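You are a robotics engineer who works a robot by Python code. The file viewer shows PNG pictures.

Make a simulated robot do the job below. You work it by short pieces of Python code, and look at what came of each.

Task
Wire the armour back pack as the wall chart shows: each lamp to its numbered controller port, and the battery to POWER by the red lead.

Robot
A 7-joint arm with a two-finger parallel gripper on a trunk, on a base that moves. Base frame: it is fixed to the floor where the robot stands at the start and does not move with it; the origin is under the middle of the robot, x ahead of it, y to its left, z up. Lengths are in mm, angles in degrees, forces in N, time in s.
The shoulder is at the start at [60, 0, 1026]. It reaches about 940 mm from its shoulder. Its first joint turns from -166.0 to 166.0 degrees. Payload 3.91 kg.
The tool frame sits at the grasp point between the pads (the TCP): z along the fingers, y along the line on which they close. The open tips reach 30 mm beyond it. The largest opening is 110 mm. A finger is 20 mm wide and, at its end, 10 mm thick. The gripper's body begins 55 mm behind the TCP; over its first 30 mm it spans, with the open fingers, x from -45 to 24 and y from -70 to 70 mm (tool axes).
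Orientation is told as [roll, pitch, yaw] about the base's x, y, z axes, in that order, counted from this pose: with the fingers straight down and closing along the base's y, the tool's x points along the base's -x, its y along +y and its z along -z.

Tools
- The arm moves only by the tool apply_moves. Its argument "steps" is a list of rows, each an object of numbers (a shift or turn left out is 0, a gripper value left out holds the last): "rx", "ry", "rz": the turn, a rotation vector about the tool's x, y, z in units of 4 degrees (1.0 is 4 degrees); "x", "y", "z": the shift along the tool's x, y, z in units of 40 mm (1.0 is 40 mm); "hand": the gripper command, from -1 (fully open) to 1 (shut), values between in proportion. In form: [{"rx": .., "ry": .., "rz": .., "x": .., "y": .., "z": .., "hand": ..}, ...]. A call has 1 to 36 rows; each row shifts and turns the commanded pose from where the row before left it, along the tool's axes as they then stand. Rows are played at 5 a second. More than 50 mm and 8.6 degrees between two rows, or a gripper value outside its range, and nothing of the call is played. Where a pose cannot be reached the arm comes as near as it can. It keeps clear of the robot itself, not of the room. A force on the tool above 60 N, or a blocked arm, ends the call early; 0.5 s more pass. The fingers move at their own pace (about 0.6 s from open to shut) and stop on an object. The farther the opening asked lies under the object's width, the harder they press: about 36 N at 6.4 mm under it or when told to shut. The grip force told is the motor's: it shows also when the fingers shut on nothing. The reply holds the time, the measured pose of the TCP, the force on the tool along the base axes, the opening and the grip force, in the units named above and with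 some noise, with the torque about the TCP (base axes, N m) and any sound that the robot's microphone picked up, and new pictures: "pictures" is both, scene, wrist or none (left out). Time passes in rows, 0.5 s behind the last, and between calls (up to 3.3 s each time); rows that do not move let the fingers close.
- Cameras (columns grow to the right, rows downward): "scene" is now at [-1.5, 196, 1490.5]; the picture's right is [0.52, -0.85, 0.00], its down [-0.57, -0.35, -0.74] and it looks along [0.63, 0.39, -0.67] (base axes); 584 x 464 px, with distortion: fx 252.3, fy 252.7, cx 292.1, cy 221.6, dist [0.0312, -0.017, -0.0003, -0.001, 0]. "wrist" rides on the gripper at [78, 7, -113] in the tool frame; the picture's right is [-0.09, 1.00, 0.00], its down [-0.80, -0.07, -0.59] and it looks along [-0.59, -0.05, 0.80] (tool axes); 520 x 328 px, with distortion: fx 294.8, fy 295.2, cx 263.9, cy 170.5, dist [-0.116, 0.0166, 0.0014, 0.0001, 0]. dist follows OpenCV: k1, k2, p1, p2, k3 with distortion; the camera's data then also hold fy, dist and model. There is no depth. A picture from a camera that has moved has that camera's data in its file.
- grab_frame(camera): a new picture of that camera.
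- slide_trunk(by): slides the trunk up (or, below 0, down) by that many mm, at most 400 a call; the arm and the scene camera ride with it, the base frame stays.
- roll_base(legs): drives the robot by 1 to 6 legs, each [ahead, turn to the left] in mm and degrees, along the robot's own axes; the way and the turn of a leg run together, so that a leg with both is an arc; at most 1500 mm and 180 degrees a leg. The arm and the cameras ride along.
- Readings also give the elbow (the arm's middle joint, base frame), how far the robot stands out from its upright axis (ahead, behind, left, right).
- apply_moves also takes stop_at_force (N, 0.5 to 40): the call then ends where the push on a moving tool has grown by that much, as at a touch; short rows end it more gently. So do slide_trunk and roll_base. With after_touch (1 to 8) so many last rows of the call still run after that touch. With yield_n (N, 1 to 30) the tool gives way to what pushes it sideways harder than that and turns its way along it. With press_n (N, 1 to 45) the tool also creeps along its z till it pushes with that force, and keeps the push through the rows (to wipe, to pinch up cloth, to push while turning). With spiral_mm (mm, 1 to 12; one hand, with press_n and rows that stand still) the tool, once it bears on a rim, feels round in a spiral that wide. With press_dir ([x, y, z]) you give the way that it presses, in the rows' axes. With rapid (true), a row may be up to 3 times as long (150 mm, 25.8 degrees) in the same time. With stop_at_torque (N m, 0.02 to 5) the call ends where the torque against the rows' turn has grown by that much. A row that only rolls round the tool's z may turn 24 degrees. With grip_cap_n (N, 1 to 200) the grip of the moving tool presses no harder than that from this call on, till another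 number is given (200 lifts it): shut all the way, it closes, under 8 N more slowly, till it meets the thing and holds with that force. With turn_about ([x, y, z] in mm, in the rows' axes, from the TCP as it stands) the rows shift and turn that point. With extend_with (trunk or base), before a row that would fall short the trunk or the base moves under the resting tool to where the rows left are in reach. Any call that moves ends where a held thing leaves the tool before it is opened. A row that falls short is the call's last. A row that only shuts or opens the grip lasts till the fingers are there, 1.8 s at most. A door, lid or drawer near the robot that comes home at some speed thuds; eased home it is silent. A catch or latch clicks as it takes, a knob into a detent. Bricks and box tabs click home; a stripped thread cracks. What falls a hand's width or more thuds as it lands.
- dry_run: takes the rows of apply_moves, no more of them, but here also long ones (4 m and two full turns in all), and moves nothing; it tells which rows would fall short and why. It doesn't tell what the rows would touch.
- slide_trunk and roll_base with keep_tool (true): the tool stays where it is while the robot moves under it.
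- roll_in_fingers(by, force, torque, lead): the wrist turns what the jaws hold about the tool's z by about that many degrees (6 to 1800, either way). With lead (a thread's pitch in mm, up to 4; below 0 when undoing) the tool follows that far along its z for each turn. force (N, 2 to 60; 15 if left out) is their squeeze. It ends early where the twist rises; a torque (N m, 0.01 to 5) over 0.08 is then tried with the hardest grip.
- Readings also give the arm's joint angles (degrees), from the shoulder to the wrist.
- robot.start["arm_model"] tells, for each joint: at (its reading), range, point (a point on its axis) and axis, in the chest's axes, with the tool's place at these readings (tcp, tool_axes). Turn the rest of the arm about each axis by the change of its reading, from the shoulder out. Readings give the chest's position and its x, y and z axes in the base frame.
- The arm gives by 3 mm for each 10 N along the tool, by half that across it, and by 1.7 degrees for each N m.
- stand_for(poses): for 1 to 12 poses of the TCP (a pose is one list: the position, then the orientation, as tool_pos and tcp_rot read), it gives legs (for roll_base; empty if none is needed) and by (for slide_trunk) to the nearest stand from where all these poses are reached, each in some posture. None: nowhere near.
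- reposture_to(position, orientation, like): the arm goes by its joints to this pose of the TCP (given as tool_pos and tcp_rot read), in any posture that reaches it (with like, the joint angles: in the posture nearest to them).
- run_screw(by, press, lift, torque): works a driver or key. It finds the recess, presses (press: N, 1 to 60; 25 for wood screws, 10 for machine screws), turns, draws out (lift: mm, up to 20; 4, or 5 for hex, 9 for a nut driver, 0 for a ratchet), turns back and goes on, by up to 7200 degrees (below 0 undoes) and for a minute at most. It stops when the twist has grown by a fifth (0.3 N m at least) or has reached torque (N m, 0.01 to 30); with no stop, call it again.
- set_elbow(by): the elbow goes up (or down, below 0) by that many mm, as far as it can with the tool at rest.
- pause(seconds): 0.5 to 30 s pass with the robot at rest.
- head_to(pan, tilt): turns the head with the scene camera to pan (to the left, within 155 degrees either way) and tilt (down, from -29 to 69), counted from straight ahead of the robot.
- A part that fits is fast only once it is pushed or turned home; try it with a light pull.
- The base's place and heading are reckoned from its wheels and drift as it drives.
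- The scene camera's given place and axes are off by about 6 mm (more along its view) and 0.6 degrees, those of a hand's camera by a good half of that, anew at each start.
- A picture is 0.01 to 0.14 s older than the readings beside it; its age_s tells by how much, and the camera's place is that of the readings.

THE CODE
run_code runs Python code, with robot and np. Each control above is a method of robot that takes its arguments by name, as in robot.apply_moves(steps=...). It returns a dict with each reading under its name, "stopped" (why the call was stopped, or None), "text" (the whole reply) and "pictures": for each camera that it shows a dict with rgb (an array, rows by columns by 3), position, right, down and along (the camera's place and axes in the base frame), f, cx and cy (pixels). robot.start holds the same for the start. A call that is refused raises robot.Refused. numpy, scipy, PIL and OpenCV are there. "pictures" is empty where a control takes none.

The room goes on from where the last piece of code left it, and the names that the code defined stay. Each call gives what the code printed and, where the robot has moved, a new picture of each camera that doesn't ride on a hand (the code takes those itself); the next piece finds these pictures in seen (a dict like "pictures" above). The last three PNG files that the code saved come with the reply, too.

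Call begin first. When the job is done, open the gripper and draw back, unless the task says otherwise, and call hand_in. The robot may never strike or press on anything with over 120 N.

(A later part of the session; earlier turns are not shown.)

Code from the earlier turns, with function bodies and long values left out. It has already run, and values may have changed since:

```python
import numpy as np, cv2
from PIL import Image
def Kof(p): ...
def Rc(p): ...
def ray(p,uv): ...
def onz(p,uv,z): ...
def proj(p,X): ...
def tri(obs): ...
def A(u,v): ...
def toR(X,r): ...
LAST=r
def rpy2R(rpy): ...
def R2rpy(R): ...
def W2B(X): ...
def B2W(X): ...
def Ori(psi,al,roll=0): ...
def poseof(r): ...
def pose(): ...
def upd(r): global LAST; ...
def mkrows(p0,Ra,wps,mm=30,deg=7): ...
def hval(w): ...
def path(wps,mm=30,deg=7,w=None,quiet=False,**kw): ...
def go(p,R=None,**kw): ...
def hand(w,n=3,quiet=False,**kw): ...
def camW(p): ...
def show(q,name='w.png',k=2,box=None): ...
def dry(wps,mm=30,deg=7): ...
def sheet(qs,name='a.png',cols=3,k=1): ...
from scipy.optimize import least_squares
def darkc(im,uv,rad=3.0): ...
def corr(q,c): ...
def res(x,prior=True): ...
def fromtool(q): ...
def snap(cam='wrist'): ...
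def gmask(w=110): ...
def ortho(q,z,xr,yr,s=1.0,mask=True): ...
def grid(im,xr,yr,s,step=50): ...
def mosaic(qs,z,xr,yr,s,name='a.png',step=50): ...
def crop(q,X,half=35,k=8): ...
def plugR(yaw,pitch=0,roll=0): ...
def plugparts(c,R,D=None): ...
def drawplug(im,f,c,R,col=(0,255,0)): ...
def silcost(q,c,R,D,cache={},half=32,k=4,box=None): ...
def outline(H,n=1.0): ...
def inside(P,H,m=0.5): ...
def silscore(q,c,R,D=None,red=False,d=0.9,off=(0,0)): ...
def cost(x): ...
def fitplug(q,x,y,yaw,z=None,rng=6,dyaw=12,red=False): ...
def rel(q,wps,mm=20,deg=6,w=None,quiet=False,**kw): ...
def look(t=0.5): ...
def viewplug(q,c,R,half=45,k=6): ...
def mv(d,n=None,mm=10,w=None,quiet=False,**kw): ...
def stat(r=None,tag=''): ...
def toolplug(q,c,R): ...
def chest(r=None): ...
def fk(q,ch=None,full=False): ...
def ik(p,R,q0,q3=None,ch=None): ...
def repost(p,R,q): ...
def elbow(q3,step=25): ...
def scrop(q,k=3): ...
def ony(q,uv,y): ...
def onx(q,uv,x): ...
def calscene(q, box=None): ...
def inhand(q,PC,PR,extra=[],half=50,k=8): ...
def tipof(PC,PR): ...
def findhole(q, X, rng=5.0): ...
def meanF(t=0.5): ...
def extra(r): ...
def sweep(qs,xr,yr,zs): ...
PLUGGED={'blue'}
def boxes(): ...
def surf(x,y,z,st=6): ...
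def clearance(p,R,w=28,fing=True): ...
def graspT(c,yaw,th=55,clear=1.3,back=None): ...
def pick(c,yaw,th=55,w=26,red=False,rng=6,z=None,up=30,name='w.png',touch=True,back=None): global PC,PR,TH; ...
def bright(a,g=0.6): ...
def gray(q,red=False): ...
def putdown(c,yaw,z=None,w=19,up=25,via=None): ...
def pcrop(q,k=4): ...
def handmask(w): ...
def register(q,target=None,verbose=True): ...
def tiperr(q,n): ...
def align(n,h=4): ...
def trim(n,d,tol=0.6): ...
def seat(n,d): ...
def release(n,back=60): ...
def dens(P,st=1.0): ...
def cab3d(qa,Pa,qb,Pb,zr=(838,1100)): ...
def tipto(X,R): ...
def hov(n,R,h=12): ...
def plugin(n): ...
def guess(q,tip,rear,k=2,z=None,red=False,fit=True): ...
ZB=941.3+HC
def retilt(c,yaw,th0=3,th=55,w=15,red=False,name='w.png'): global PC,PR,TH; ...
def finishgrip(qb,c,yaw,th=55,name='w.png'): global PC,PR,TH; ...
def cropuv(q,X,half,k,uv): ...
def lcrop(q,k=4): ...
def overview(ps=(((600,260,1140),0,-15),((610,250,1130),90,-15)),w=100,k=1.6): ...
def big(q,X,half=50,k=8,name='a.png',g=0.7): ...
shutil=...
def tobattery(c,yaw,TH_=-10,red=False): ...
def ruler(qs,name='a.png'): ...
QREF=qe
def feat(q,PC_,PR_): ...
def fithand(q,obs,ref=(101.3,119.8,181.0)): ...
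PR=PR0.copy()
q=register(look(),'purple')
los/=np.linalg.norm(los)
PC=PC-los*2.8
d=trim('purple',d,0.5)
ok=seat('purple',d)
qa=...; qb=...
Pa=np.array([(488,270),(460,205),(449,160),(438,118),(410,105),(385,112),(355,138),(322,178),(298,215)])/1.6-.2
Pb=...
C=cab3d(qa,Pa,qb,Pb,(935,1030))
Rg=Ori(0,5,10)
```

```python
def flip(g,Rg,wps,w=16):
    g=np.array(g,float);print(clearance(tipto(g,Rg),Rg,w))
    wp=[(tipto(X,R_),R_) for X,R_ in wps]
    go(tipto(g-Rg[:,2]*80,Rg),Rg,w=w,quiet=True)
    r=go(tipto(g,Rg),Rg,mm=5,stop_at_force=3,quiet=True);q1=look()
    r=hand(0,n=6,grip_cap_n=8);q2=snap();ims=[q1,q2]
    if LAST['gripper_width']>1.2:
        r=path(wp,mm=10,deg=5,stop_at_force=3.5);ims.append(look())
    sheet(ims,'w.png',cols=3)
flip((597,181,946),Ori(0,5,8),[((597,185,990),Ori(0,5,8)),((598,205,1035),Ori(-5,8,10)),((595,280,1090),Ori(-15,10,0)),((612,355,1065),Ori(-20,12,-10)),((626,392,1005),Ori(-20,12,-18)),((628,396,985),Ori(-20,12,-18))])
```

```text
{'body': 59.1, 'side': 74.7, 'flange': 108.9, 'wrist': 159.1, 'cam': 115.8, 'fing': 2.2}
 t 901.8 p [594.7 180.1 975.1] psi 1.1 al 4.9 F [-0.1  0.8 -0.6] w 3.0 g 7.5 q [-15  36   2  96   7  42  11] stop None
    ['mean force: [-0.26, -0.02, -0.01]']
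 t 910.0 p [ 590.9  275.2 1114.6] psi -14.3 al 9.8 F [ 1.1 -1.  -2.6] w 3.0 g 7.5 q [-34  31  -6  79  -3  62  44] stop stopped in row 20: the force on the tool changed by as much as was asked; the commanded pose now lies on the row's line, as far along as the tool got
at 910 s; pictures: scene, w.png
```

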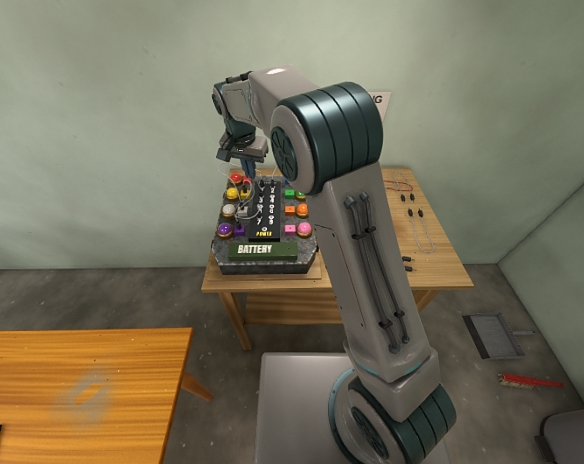

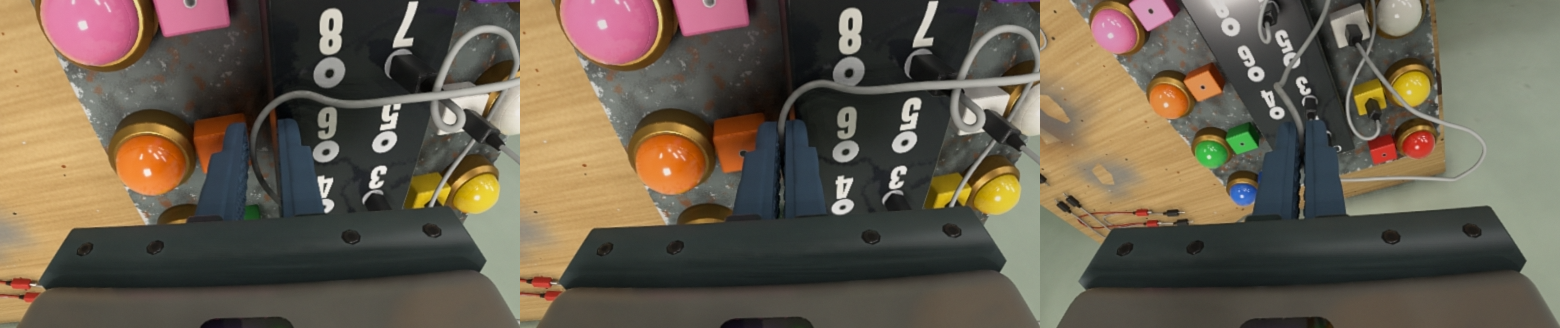

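```python
wps=[((612,290,1072),Ori(-15,10,-2)),((630,345,1045),Ori(-20,12,-10)),((640,372,1000),Ori(-20,12,-18)),((642,374,985),Ori(-20,12,-18))]
wp=[(tipto(X,R_),R_) for X,R_ in wps];print(clearance(*wp[-1],16))
r=go(*wp[0],mm=8,quiet=True)
r=path(wp[1:],mm=8,deg=5,stop_at_force=3.5);q1=look()
def unflip(side=(0,10,0)):
    hand(14,grip_cap_n=200,quiet=True)
    r=mv(-pose()[1][:,2]*60+np.array(side),mm=8,stop_at_force=3,quiet=True);q2=look()
    if not r['stopped']: r=mv([-20,0,70],mm=10,stop_at_force=3,quiet=True)
    return q2,r
if not r['stopped']:
    q2,r=unflip();sheet([q1,q2],'a.png',cols=2,k=1.2)
    if not r['stopped']: qa,qb=overview((((600,250,1180),0,-15),((600,250,1180),90,-15)))
```

```text
{'body': 109.1, 'side': 113.0, 'flange': 152.7, 'wrist': 206.8, 'cam': 151.5, 'fing': 29.4}
 t 917.8 p [ 638.2  384.1 1012.8] psi -24.3 al 13.3 F [-0.5  0.1 -0.1] w 3.1 g 7.7 q [-40  75 -11  14  -9 101  58] stop None
at 930 s; pictures: scene, a.png, w.png
```

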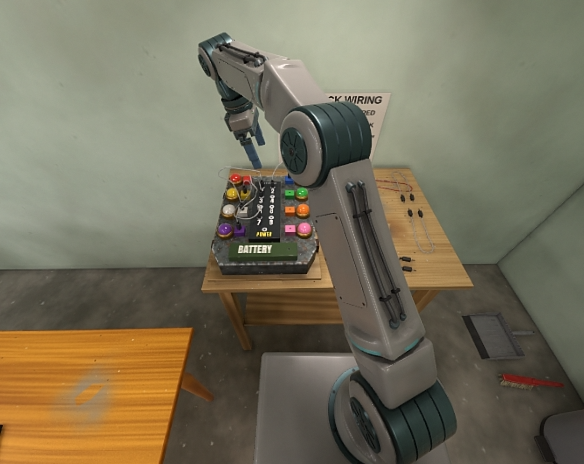

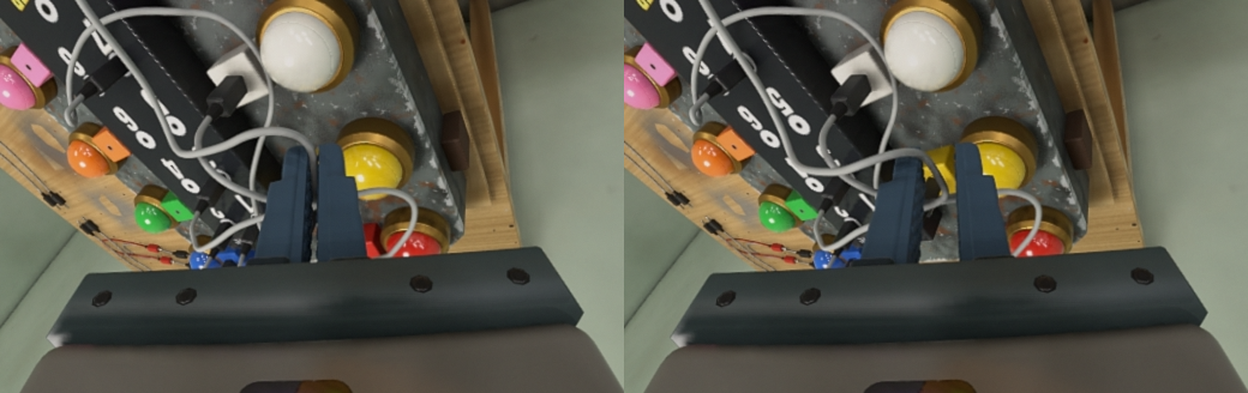

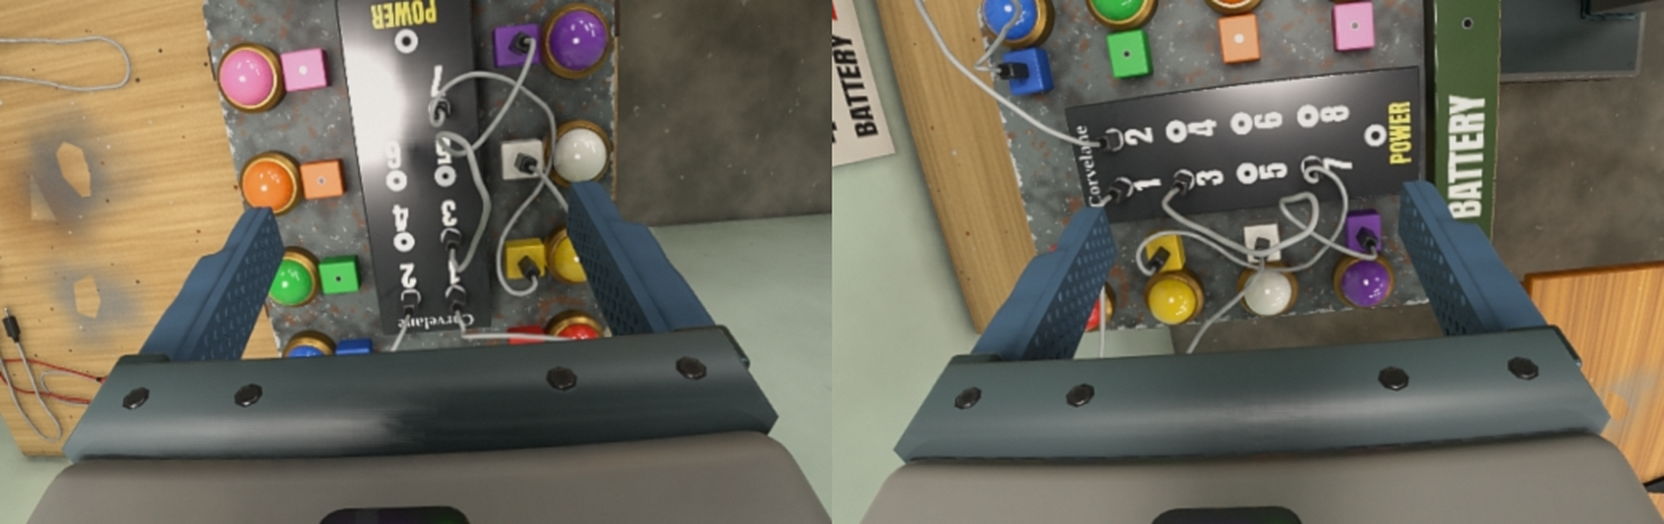

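```python
r=path([((620,0,1200),Ori(120,-25)),((640,-300,1000),Ori(175,-50))],mm=25,w=40)
q=look();c,yaw,sc=fitplug(q,688,-301,-5,rng=9);print(c,yaw,sc)
qd=pick(c,yaw,th=55,w=24)
wp=[((660,-280,980),Ori(170,-50)),((640,-200,1080),Ori(120,-15)),((620,-120,1130),Ori(70,15)),((590,-60,1130),Ori(20,32)),((570,0,1110),Ori(0,35))]
r=path(wp,mm=20,deg=6)
s1=snap('scene');w1=snap()
def scrop(q,k=3): return cv2.resize(q['rgb'][70:300,190:490],None,fx=k,fy=k,interpolation=cv2.INTER_CUBIC)
Image.fromarray(scrop(s1,3)).save('a.png');show(w1,'b.png',1.3)
```

```text
t 935.5 p [ 639.6 -298.2  999.3] psi 174.7 al -50.4 F [ 0.  -0.5 -0.2] w 40.3 g 0.0 q [  56   41   30  104  -62   -8 -150] stop None
[ 688.56 -301.7   843.3 ] -5.446339970550534 44.414109715807136
clear {'body': 39.2, 'side': 22.0, 'flange': 51.9, 'wrist': 71.2, 'cam': 135.6, 'fing': 99.0}
fit [ 687.58 -300.98  843.3 ] -5.4 48
fit [ 688.25 -300.58  843.3 ] -5.1 31
touch True [-1.06 -2.11  0.55]
 t 944.3 p [ 666.6 -299.6  867.3] psi 174.8 al -55.0 F [-0.8  0.1 -0.3] w 11.0 g 35.8 q [  30   55   -4   98  -44  -35 -155] stop None
    ['mean force: [0.04, 0.28, 0.14]']
 t 954.7 p [ 571.2    0.5 1111.6] psi -0.1 al 35.1 F [-0.2  0.3 -0.2] w 11.0 g 35.8 q [  5   9   6 119  -4  17   4] stop None
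at 955 s; pictures: scene, w.png, a.png, b.png
```

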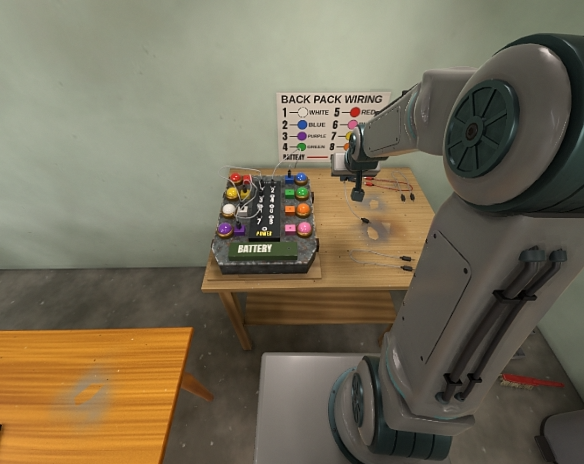

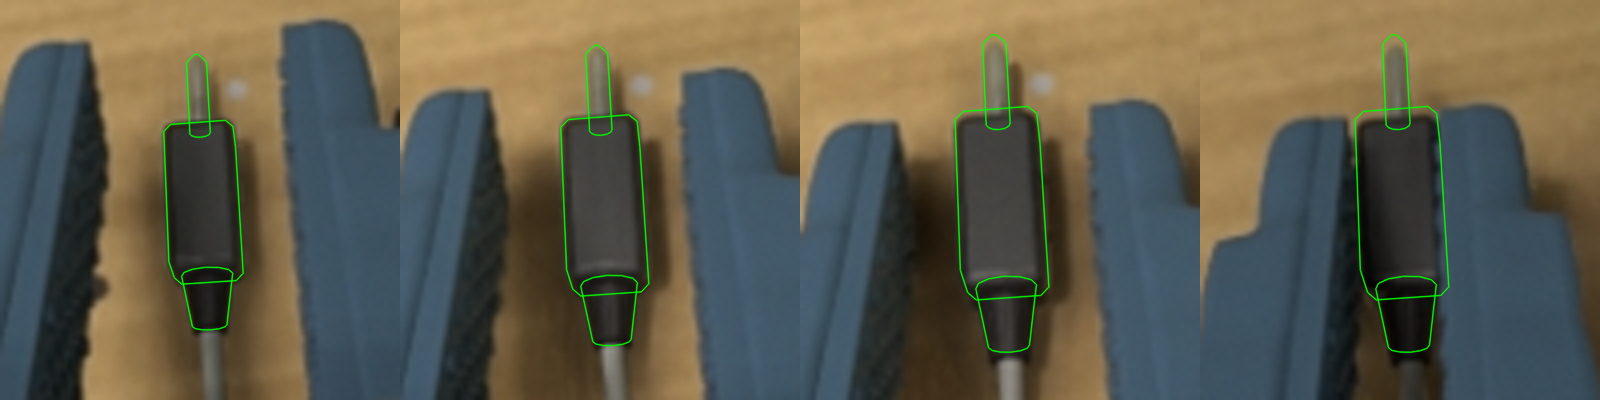

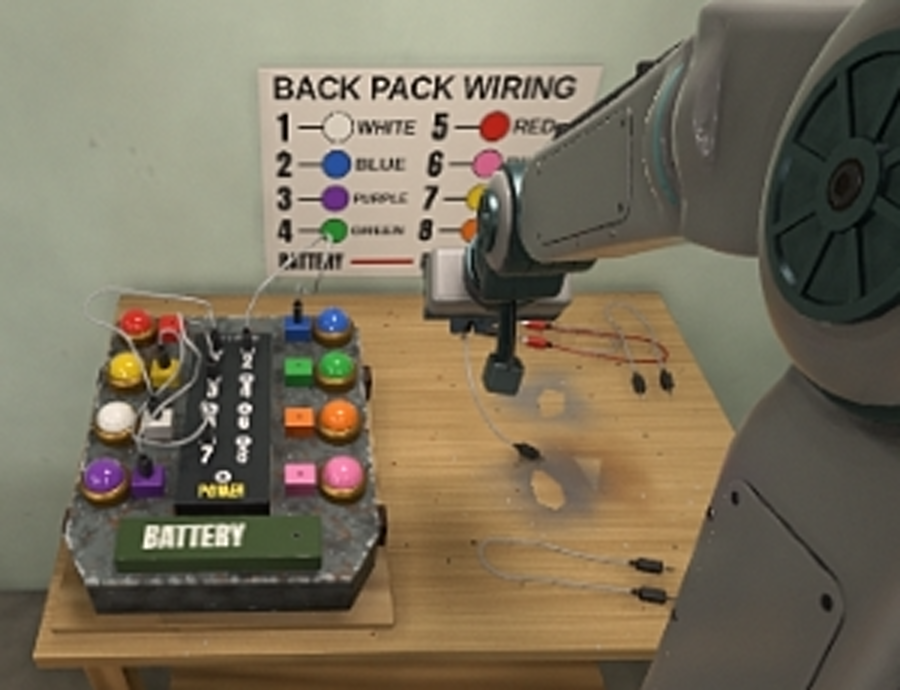

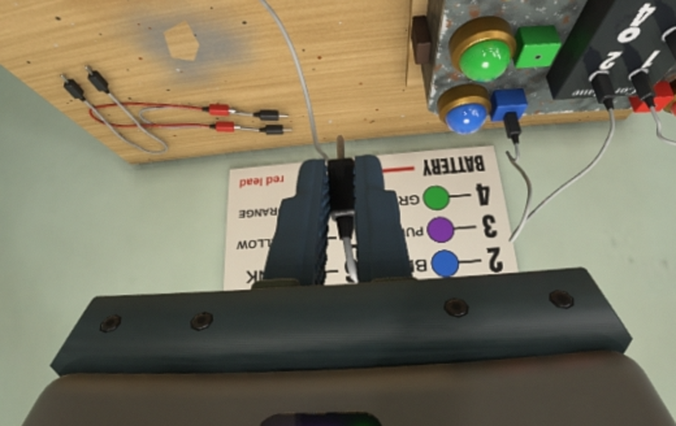

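```python
PC=PC-PR[:,0]*1.0
Ri=Ori(20,35);tgt=hov('p5',Ri);print(clearance(hov('p5',Ri,-15),Ri,18),clearance(tgt,Ri,11),clearance(tgt+[0,-40,8],Ri,11))
r=path([((590,90,1050),Ori(10,35)),(tgt+[0,-90,15],Ri)],mm=15)
r=path([(tgt+[0,-30,5],Ri),(tgt,Ri)],mm=10,stop_at_force=3.5)
w2=look();show(w2,'w.png',1.6)
```

```text
{'body': 33.0, 'side': 56.2, 'flange': 77.9, 'wrist': 123.3, 'cam': 60.2, 'fing': 2.3} {'body': 57.9, 'side': 83.1, 'flange': 100.0, 'wrist': 149.5, 'cam': 86.6, 'fing': 18.4} {'body': 70.3, 'side': 93.0, 'flange': 114.8, 'wrist': 155.8, 'cam': 95.2, 'fing': 32.5}
 t 958.5 p [ 592.5  164.4 1017.8] psi 20.0 al 35.1 F [-0.3  0.2  1.3] w 11.0 g 35.9 q [-10  24   8 116 -10   6   6] stop None
 t 962.5 p [ 595.5  252.3 1005.7] psi 20.1 al 35.0 F [ 0.8 -0.2 -1. ] w 11.0 g 35.6 q [-32  29  -6 110  -9   7  16] stop None
at 963 s; pictures: scene, w.png
```

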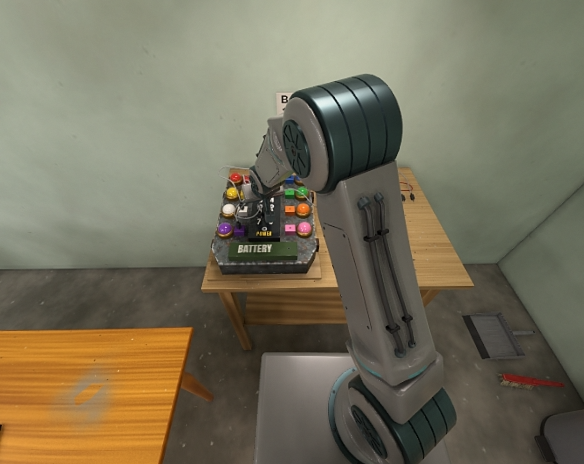

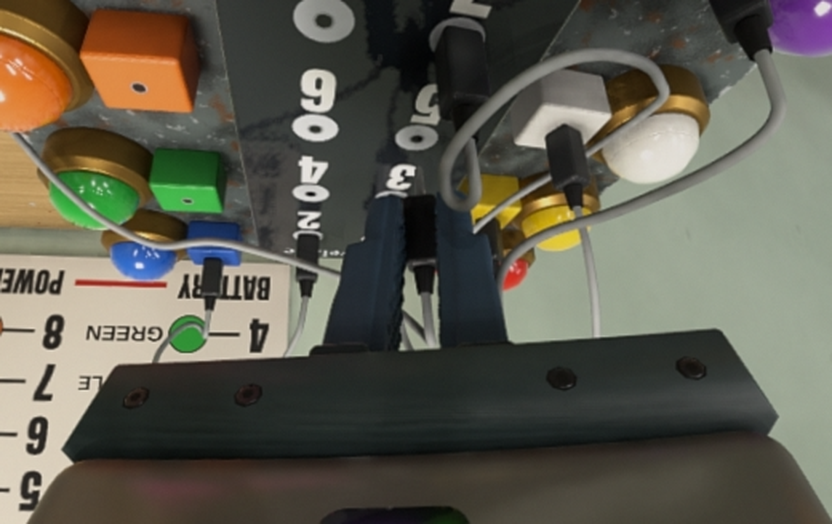

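```python
ok=plugin('p5');print(ok)
if ok:
    PLUGGED.add('p5');hand(18,quiet=True)
    r=mv(-pose()[1][:,2]*60,mm=8,stop_at_force=3.5);q1=look()
    if not r['stopped']: r=mv([-10,-70,30],mm=10,stop_at_force=3.5);q2=look()
    sheet([q1,q2],'a.png',cols=2,k=1.3)
```

```text
reg [-2.07 -0.53 -0.84  0.02 -0.02 -0.13] {'green': 0.3, 'orange': 0.2, 'p4': 0.3, 'p5': 0.1, 'p6': 0.2, 'p8': 0.1}
err [ -0.88  -0.28 -11.22]
reg [-0.83 -0.7  -1.14  0.01 -0.03 -0.12] {'green': 0.3, 'orange': 0.3, 'p4': 0.2, 'p5': 0.1, 'p6': 0.1, 'p8': 0.1}
err [ 0.51 -0.45 -4.72]
 t 967.3 p [594.6 252.2 990.8] psi 20.0 al 35.1 F [ 0.9 -0.9  0.4] w 11.0 g 35.8 q [-33  30  -7 111  -9   5  16] stop stopped in row 7: the force on the tool changed by as much as was asked; the commanded pose now lies on the row's line, as far along as the tool got
first True [0.66 0.27 1.14] depth 2.3
9 ['heard: snap'] [ 0.61  1.11 12.33]
[(2.5, 3.4), (3.7, 2.9), (7.6, 4.7), (8.5, 6.0), (9.5, 7.0), (10.5, 10.2), (10.0, 12.0), (10.2, 12.4), (12.7, 11.6), (13.2, 12.3), (14.7, 14.1), (14.8, 16.4)] [ 0.9   0.19 16.41]
pull [-0.83  1.42 -3.24] depth 14.4
True
 t 985.3 p [ 564.4  241.2 1027.3] psi 20.0 al 35.0 F [-0.9 -1.1 -0.9] w 17.9 g 0.0 q [-33  23  -7 115  -9   7  16] stop None
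 t 989.3 p [ 553.6  170.3 1057.9] psi 20.1 al 35.0 F [-0.3  0.1  0.4] w 17.9 g 0.0 q [-13  15   6 121  -5   9   4] stop None
at 990 s; pictures: scene, w.png, a.png
```

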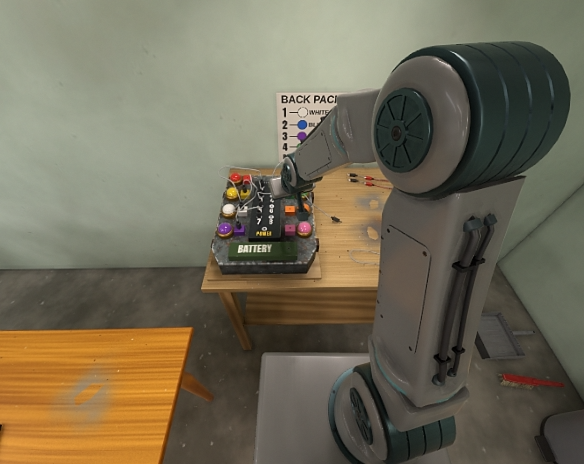

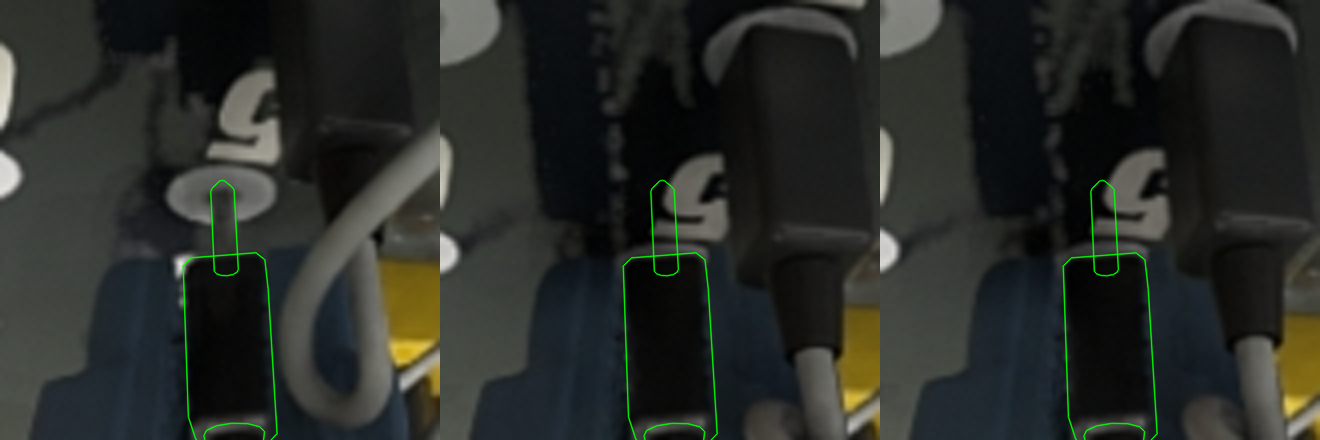

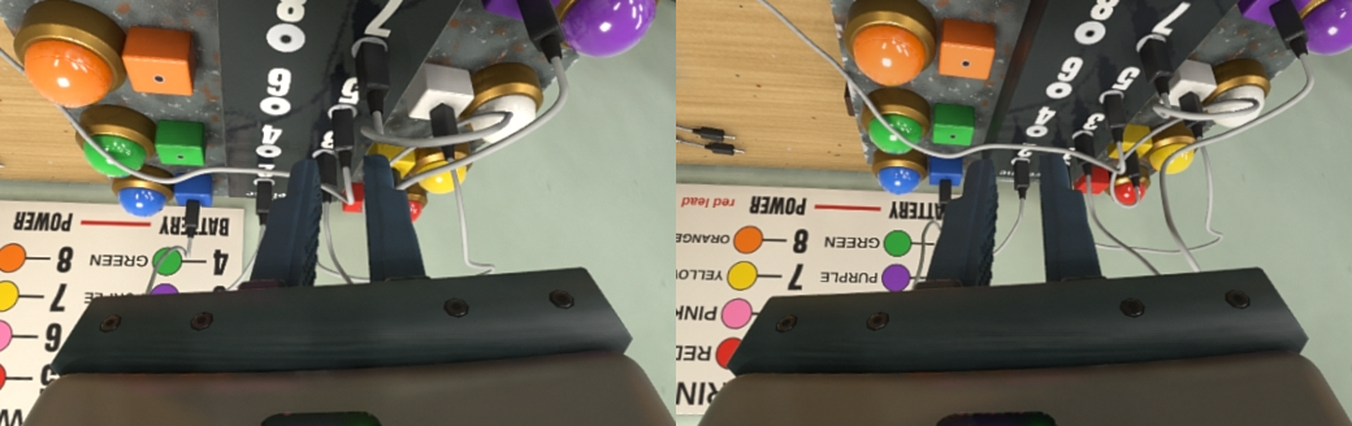

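```python
r=path([((580,100,1130),Ori(30,15)),((650,-20,1100),Ori(70,0)),((650,-30,1030),Ori(80,0))],w=40,mm=20);qa=look();show(qa,'a.png',2)
```

```text
t 993.9 p [ 649.2  -28.8 1030.6] psi 80.0 al -0.2 F [ 0.4 -0.2 -0.1] w 39.7 g 0.0 q [ 15  39  19  80 -14  63 -74] stop None
at 994 s; pictures: scene, a.png
```

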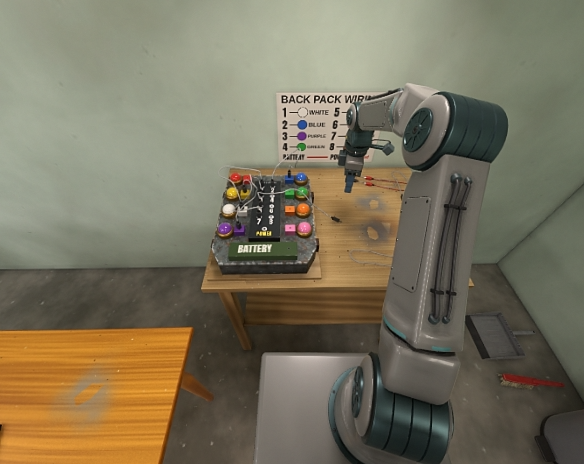

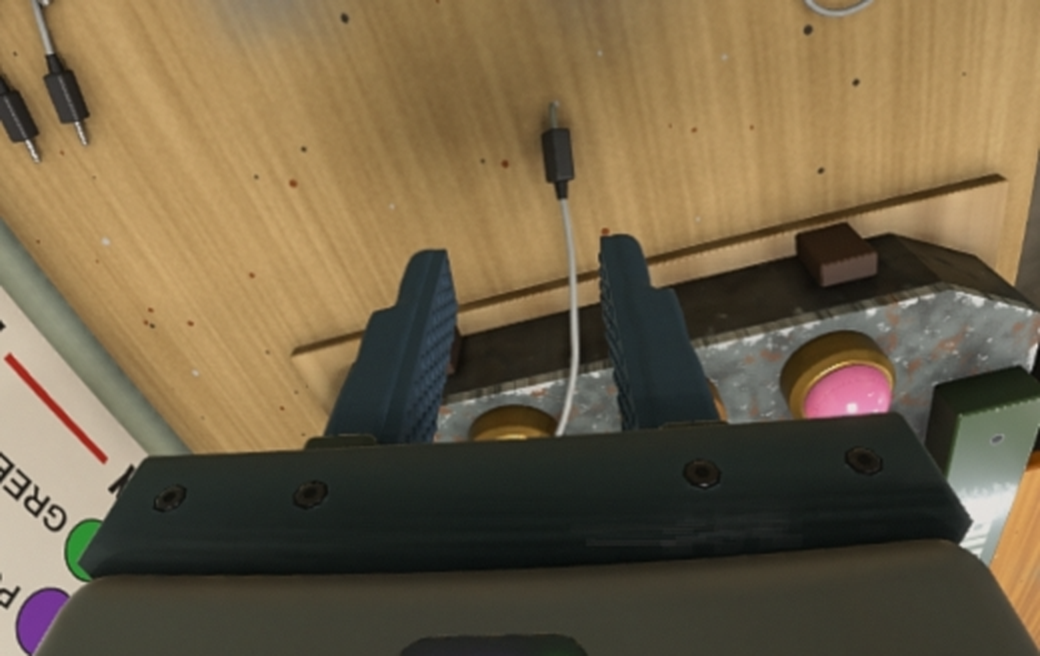

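```python
c,yaw=guess(qa,(553,101),(563,198))
qa=tobattery(c,yaw,TH_=0);show(qa,'a.png',2)
```

```text
len 52.2 [639.32  -3.65 843.3 ] -97.9
[641.06  -4.97 843.3 ] -94.2 35
clear {'body': 58.4, 'side': 43.1, 'flange': 65.7, 'wrist': 85.2, 'cam': 134.3, 'fing': 60.6}
fit [642.88  -1.15 843.3 ] -93.9 25
fit [642.1    2.09 843.3 ] -94.6 21
touch True [-2.18 -3.04  0.5 ]
 t 1003.1 p [640.5  -2.1 870.3] psi 85.9 al 0.1 F [-1.   0.3 -0.7] w 15.1 g 36.3 q [ 11  51  17  87 -19  44 -73] stop None
    ['mean force: [-0.06, 0.11, 0.2]']
 t 1025.1 p [450.3 207.7 970.6] psi 49.8 al -0.2 F [0.5 0.3 1. ] w 15.1 g 35.6 q [-15  25  16 116 -10  40 -13] stop stopped in row 11: the force on the tool changed by as much as was asked; the commanded pose now lies on the row's line, as far along as the tool got
down True [-1.44  0.54 -2.  ]
at 1027 s; pictures: scene, w.png, a.png
```

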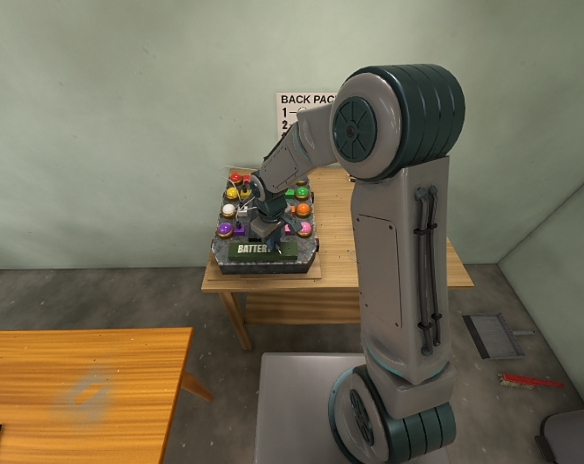

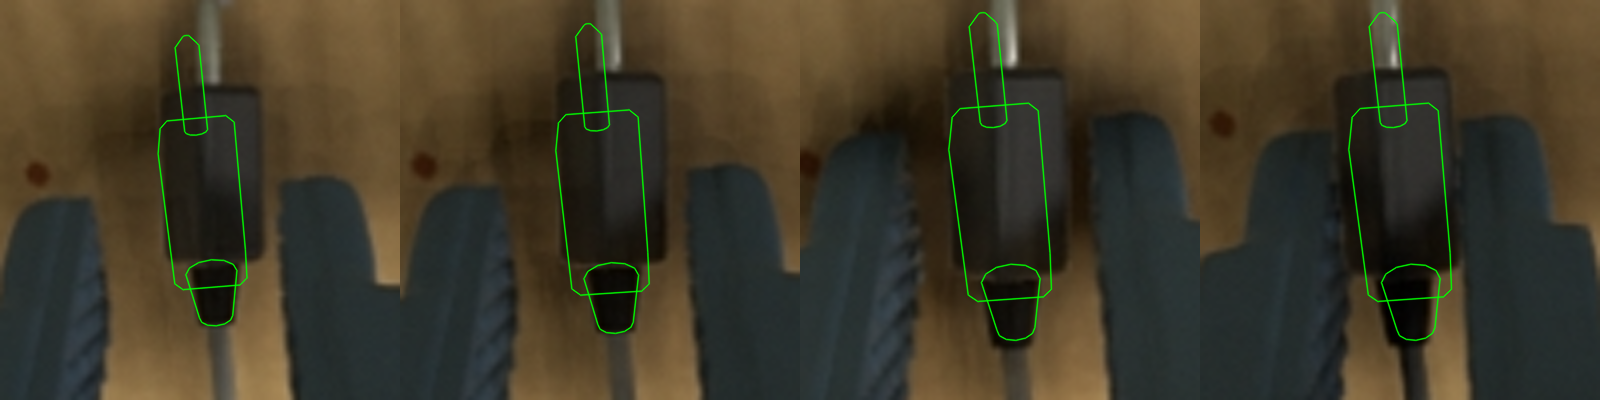

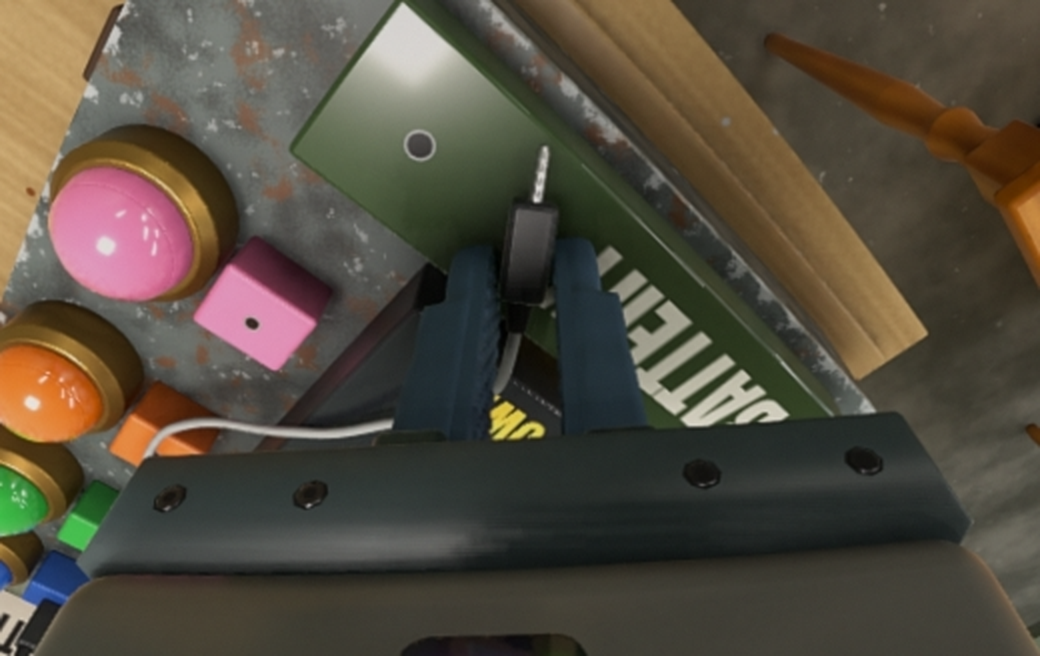

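```python
c,yaw=guess(qa,(544,147),(515,333),k=2,z=ZB,fit=False)
hand(18);qa=look();big(qa,c,60,7)
```

```text
len 55.0 [446.34 203.47 946.9 ] -143.3
 t 1027.6 p [449.7 206.9 972.1] psi 49.8 al -0.1 F [ 0.3 -0.4  0.7] w 18.3 g 0.1 q [-15  25  16 116 -10  40 -13] stop None
    ['mean force: [0.28, -0.14, 0.03]']
at 1028 s; pictures: scene, a.png
```

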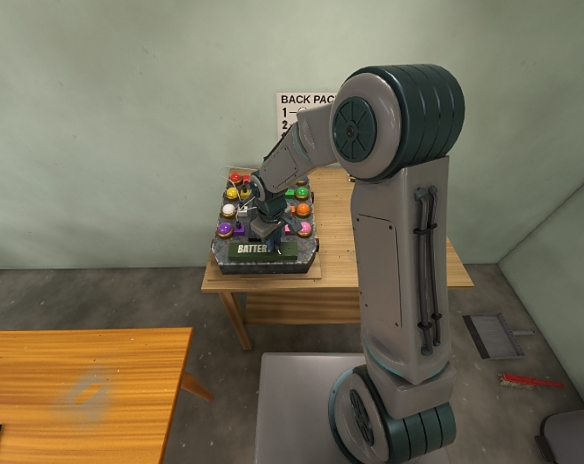

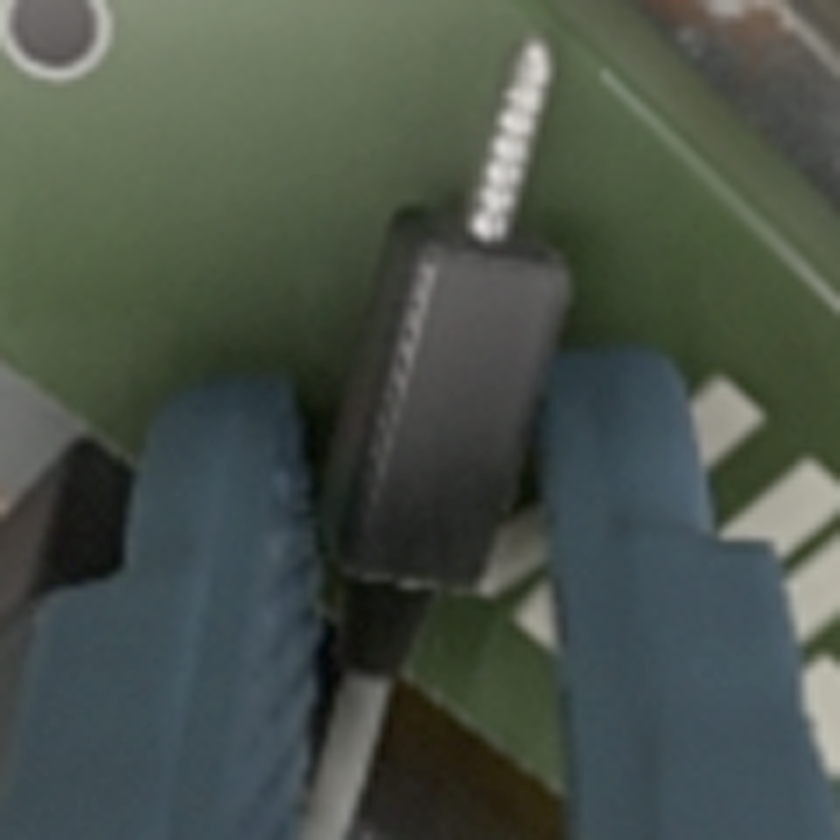

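```python
def fit6(q,pts,c0,yaw0):
    M=dict(tip=(27.4,0,0),base=(12.6,0,0),fl=(12,5.2,5.4),fr=(12,-5.2,5.4),rl=(-12,5.2,5.4),rr=(-12,-5.2,5.4),rel=(-21.2,0,0),bfl=(12,5.2,-5.4),bfr=(12,-5.2,-5.4))
    def e(x):
        R=plugR(*x[3:]);return np.r_[np.concatenate([proj(q,x[:3]+R@np.array(M[k]))[0]-v for k,v in pts.items()])/0.7,(x[2]-c0[2]-1)/1.5,x[4]/8]
    f=least_squares(e,np.r_[c0,yaw0,0,0]);print(f.x,np.abs(f.fun).max());return f.x
P_={k:cropuv(qa,c,60,7,v) for k,v in dict(tip=(537,38),base=(487,232),fl=(432,250),fr=(568,268),rl=(362,572),rr=(478,583),rel=(364,678),bfl=(400,210)).items()}
x6=fit6(qa,P_,c,-148)
c=np.array([x6[0],x6[1],ZB])
for y_ in(-130,-135,-140): print(clearance(*graspT(c,y_,55),w=18))
qb,c2,yaw2=retilt(c,-135,th0=0,w=17)
big(qb,c,60,7)
```

```text
[ 443.27  201.6   949.42 -150.53   16.44   13.86] 2.3835930792070923
{'body': 18.7, 'side': 15.4, 'flange': 14.0, 'wrist': 40.8, 'cam': 112.7, 'fing': 1.8}
{'body': 20.9, 'side': 9.5, 'flange': 12.8, 'wrist': 38.7, 'cam': 111.1, 'fing': 1.8}
{'body': 22.9, 'side': 5.1, 'flange': 12.8, 'wrist': 32.8, 'cam': 110.0, 'fing': 1.8}
{'body': 20.9, 'side': 9.5, 'flange': 12.8, 'wrist': 38.7, 'cam': 111.1, 'fing': 1.8}
fit [448.43 203.81 946.9 ] -149.3 15
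at 1034 s; pictures: scene, w.png, a.png
```

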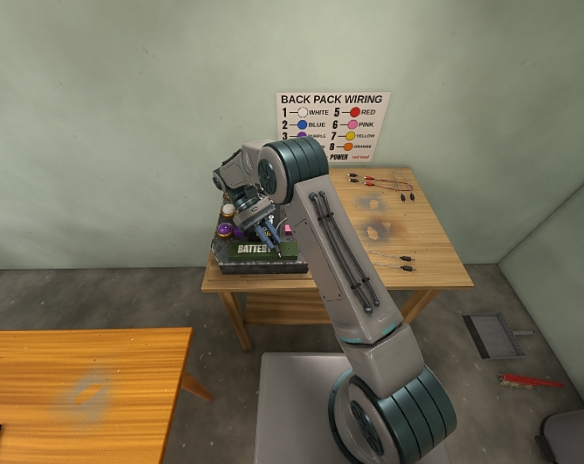

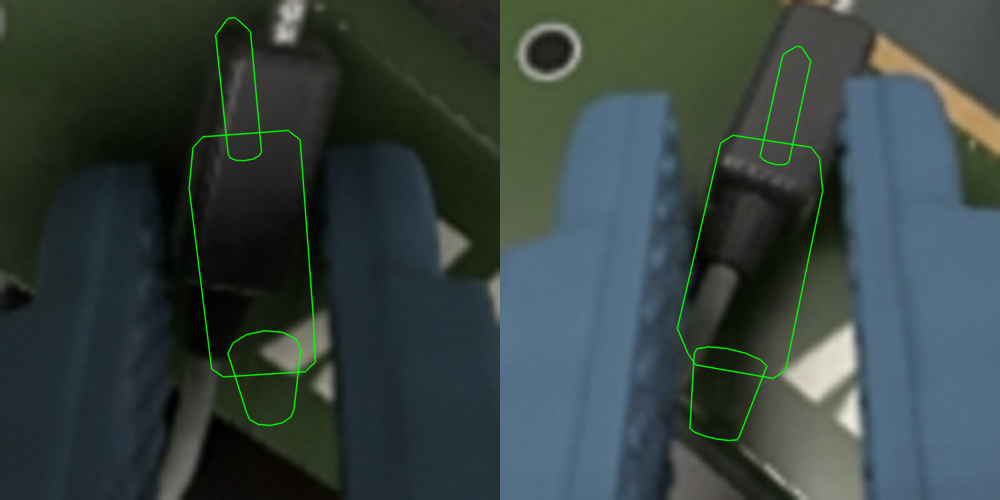

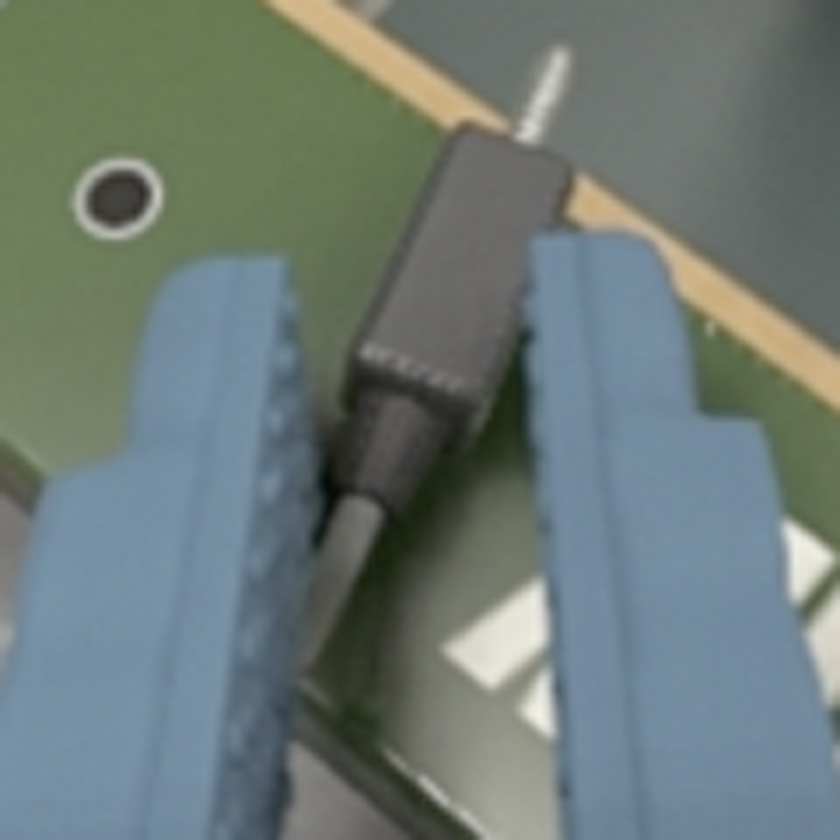

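```python
P_={k:cropuv(qb,c,60,7,v) for k,v in dict(tip=(564,46),fl=(461,124),fr=(574,165),rl=(357,352),rr=(472,392),rel=(360,505)).items()}
x6=fit6(qb,P_,np.array([434,195,ZB+1]),-158)
Image.fromarray(viewplug(qb,x6[:3],plugR(*x6[3:]),60,6)).save('a.png')
print(qb['T'][0],stat())
for y_ in(-140,-145,-150): 
    g_=graspT(np.r_[x6[:2],ZB],y_,50);print(clearance(*g_,w=20),ik(*g_,LAST['joint angles'])[0])
```

```text
[ 432.86  196.13  948.89 -158.5     6.99    8.  ] 1.3685477380372342
 t 1033.7 p [457.7 216.2 973.5] psi 44.6 al -54.8 F [0.2 0.7 0. ] w 17.2 g 0.0 q [-27  54   9  77 -14 104  -5] stop None
    ['mean force: [-0.29, -0.14, 0.13]']
[458.85 216.64 972.94] None
{'body': 40.4, 'side': 21.7, 'flange': 25.7, 'wrist': 47.6, 'cam': 127.0, 'fing': 1.7} [-25.64  49.73   9.15  83.4  -11.07  97.59  -1.56]
{'body': 42.1, 'side': 21.1, 'flange': 26.6, 'wrist': 47.4, 'cam': 126.9, 'fing': 1.7} [-24.6   49.91   8.52  82.92  -8.05  97.8    0.72]
{'body': 42.1, 'side': 22.2, 'flange': 27.6, 'wrist': 47.7, 'cam': 127.3, 'fing': 1.7} [-23.53  49.97   7.9   82.7   -5.03  97.8    3.02]
at 1034 s; pictures: a.png
```

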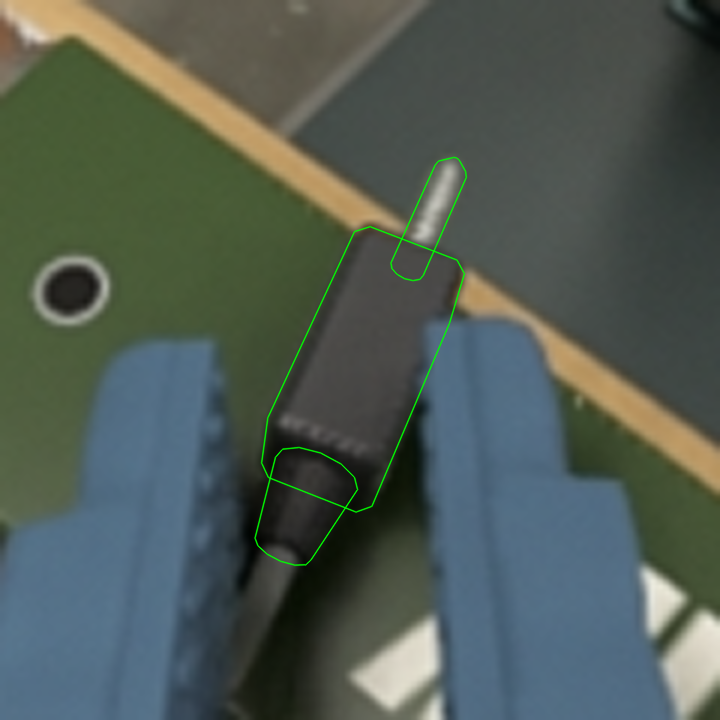

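```python
c=np.r_[x6[:2],ZB]
g_=graspT(c,-152,55,clear=2.0,back=15);print(clearance(*g_,w=22))
hand(22,quiet=True);q=snap()
r=rel(qb,[g_],mm=4,deg=5,stop_at_force=6)
qb=look();big(qb,c,60,7)
```

```text
{'body': 33.3, 'side': 12.3, 'flange': 17.3, 'wrist': 33.1, 'cam': 117.3, 'fing': 2.5}
 t 1035.7 p [451.4 205.4 970. ] psi 28.2 al -55.0 F [0.1 0.2 0. ] w 22.0 g 0.1 q [-23  53   8  79  -4 103   4] stop None
at 1036 s; pictures: scene, a.png
```

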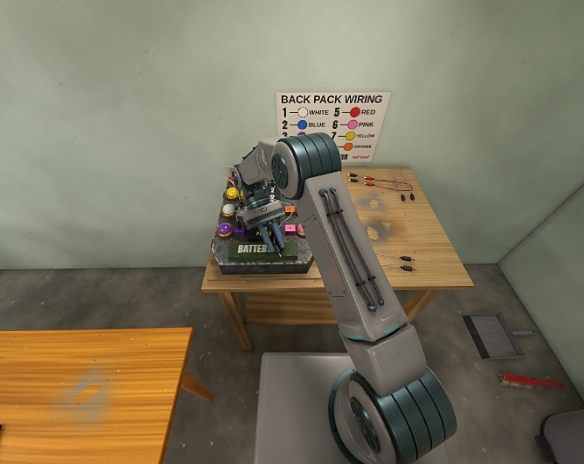

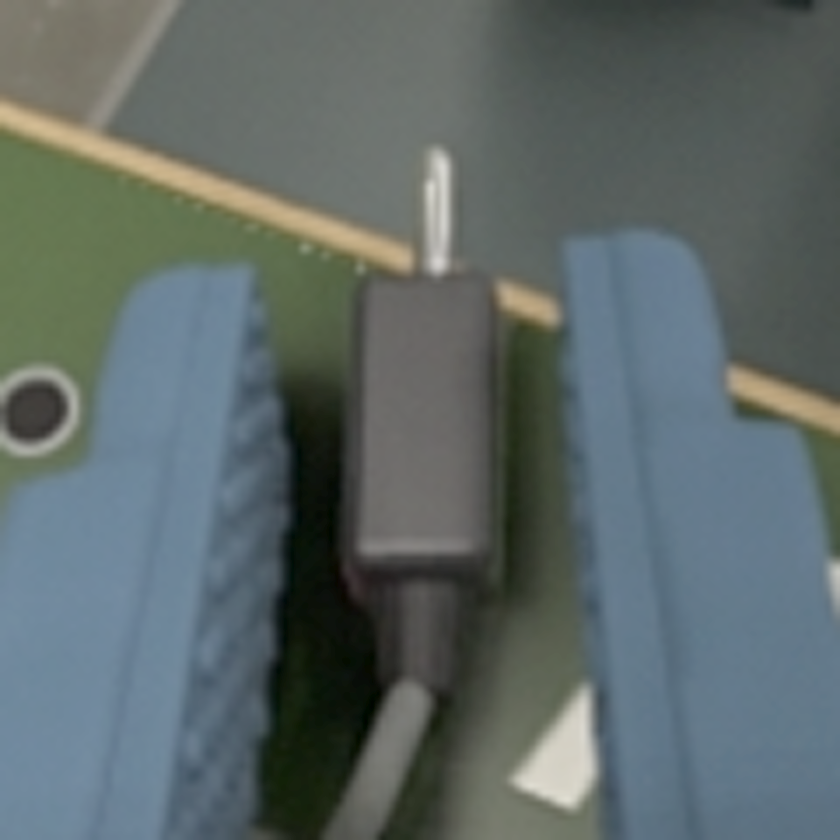

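```python
t_=cropuv(qb,c,60,7,(438,147));r_=cropuv(qb,c,60,7,(413,690))
c5,yaw5=guess(qb,t_,r_,k=1,z=ZB,fit=False)
qd=finishgrip(qb,c5,-152)
ruler([QREF,qd])
```

```text
len 47.9 [433.78 196.33 946.9 ] -156.7
d [2.46 0.95 0.29]
touch True [ 0.74  0.76 -2.35]
 t 1040.0 p [454.  206.6 966.4] psi 28.4 al -55.0 F [-0.8 -0.3  0.6] w 10.6 g 35.9 q [-24  54   8  78  -4 103   4] stop None
    ['mean force: [0.29, -0.04, 0.7]']
at 1041 s; pictures: scene, w.png, a.png
```

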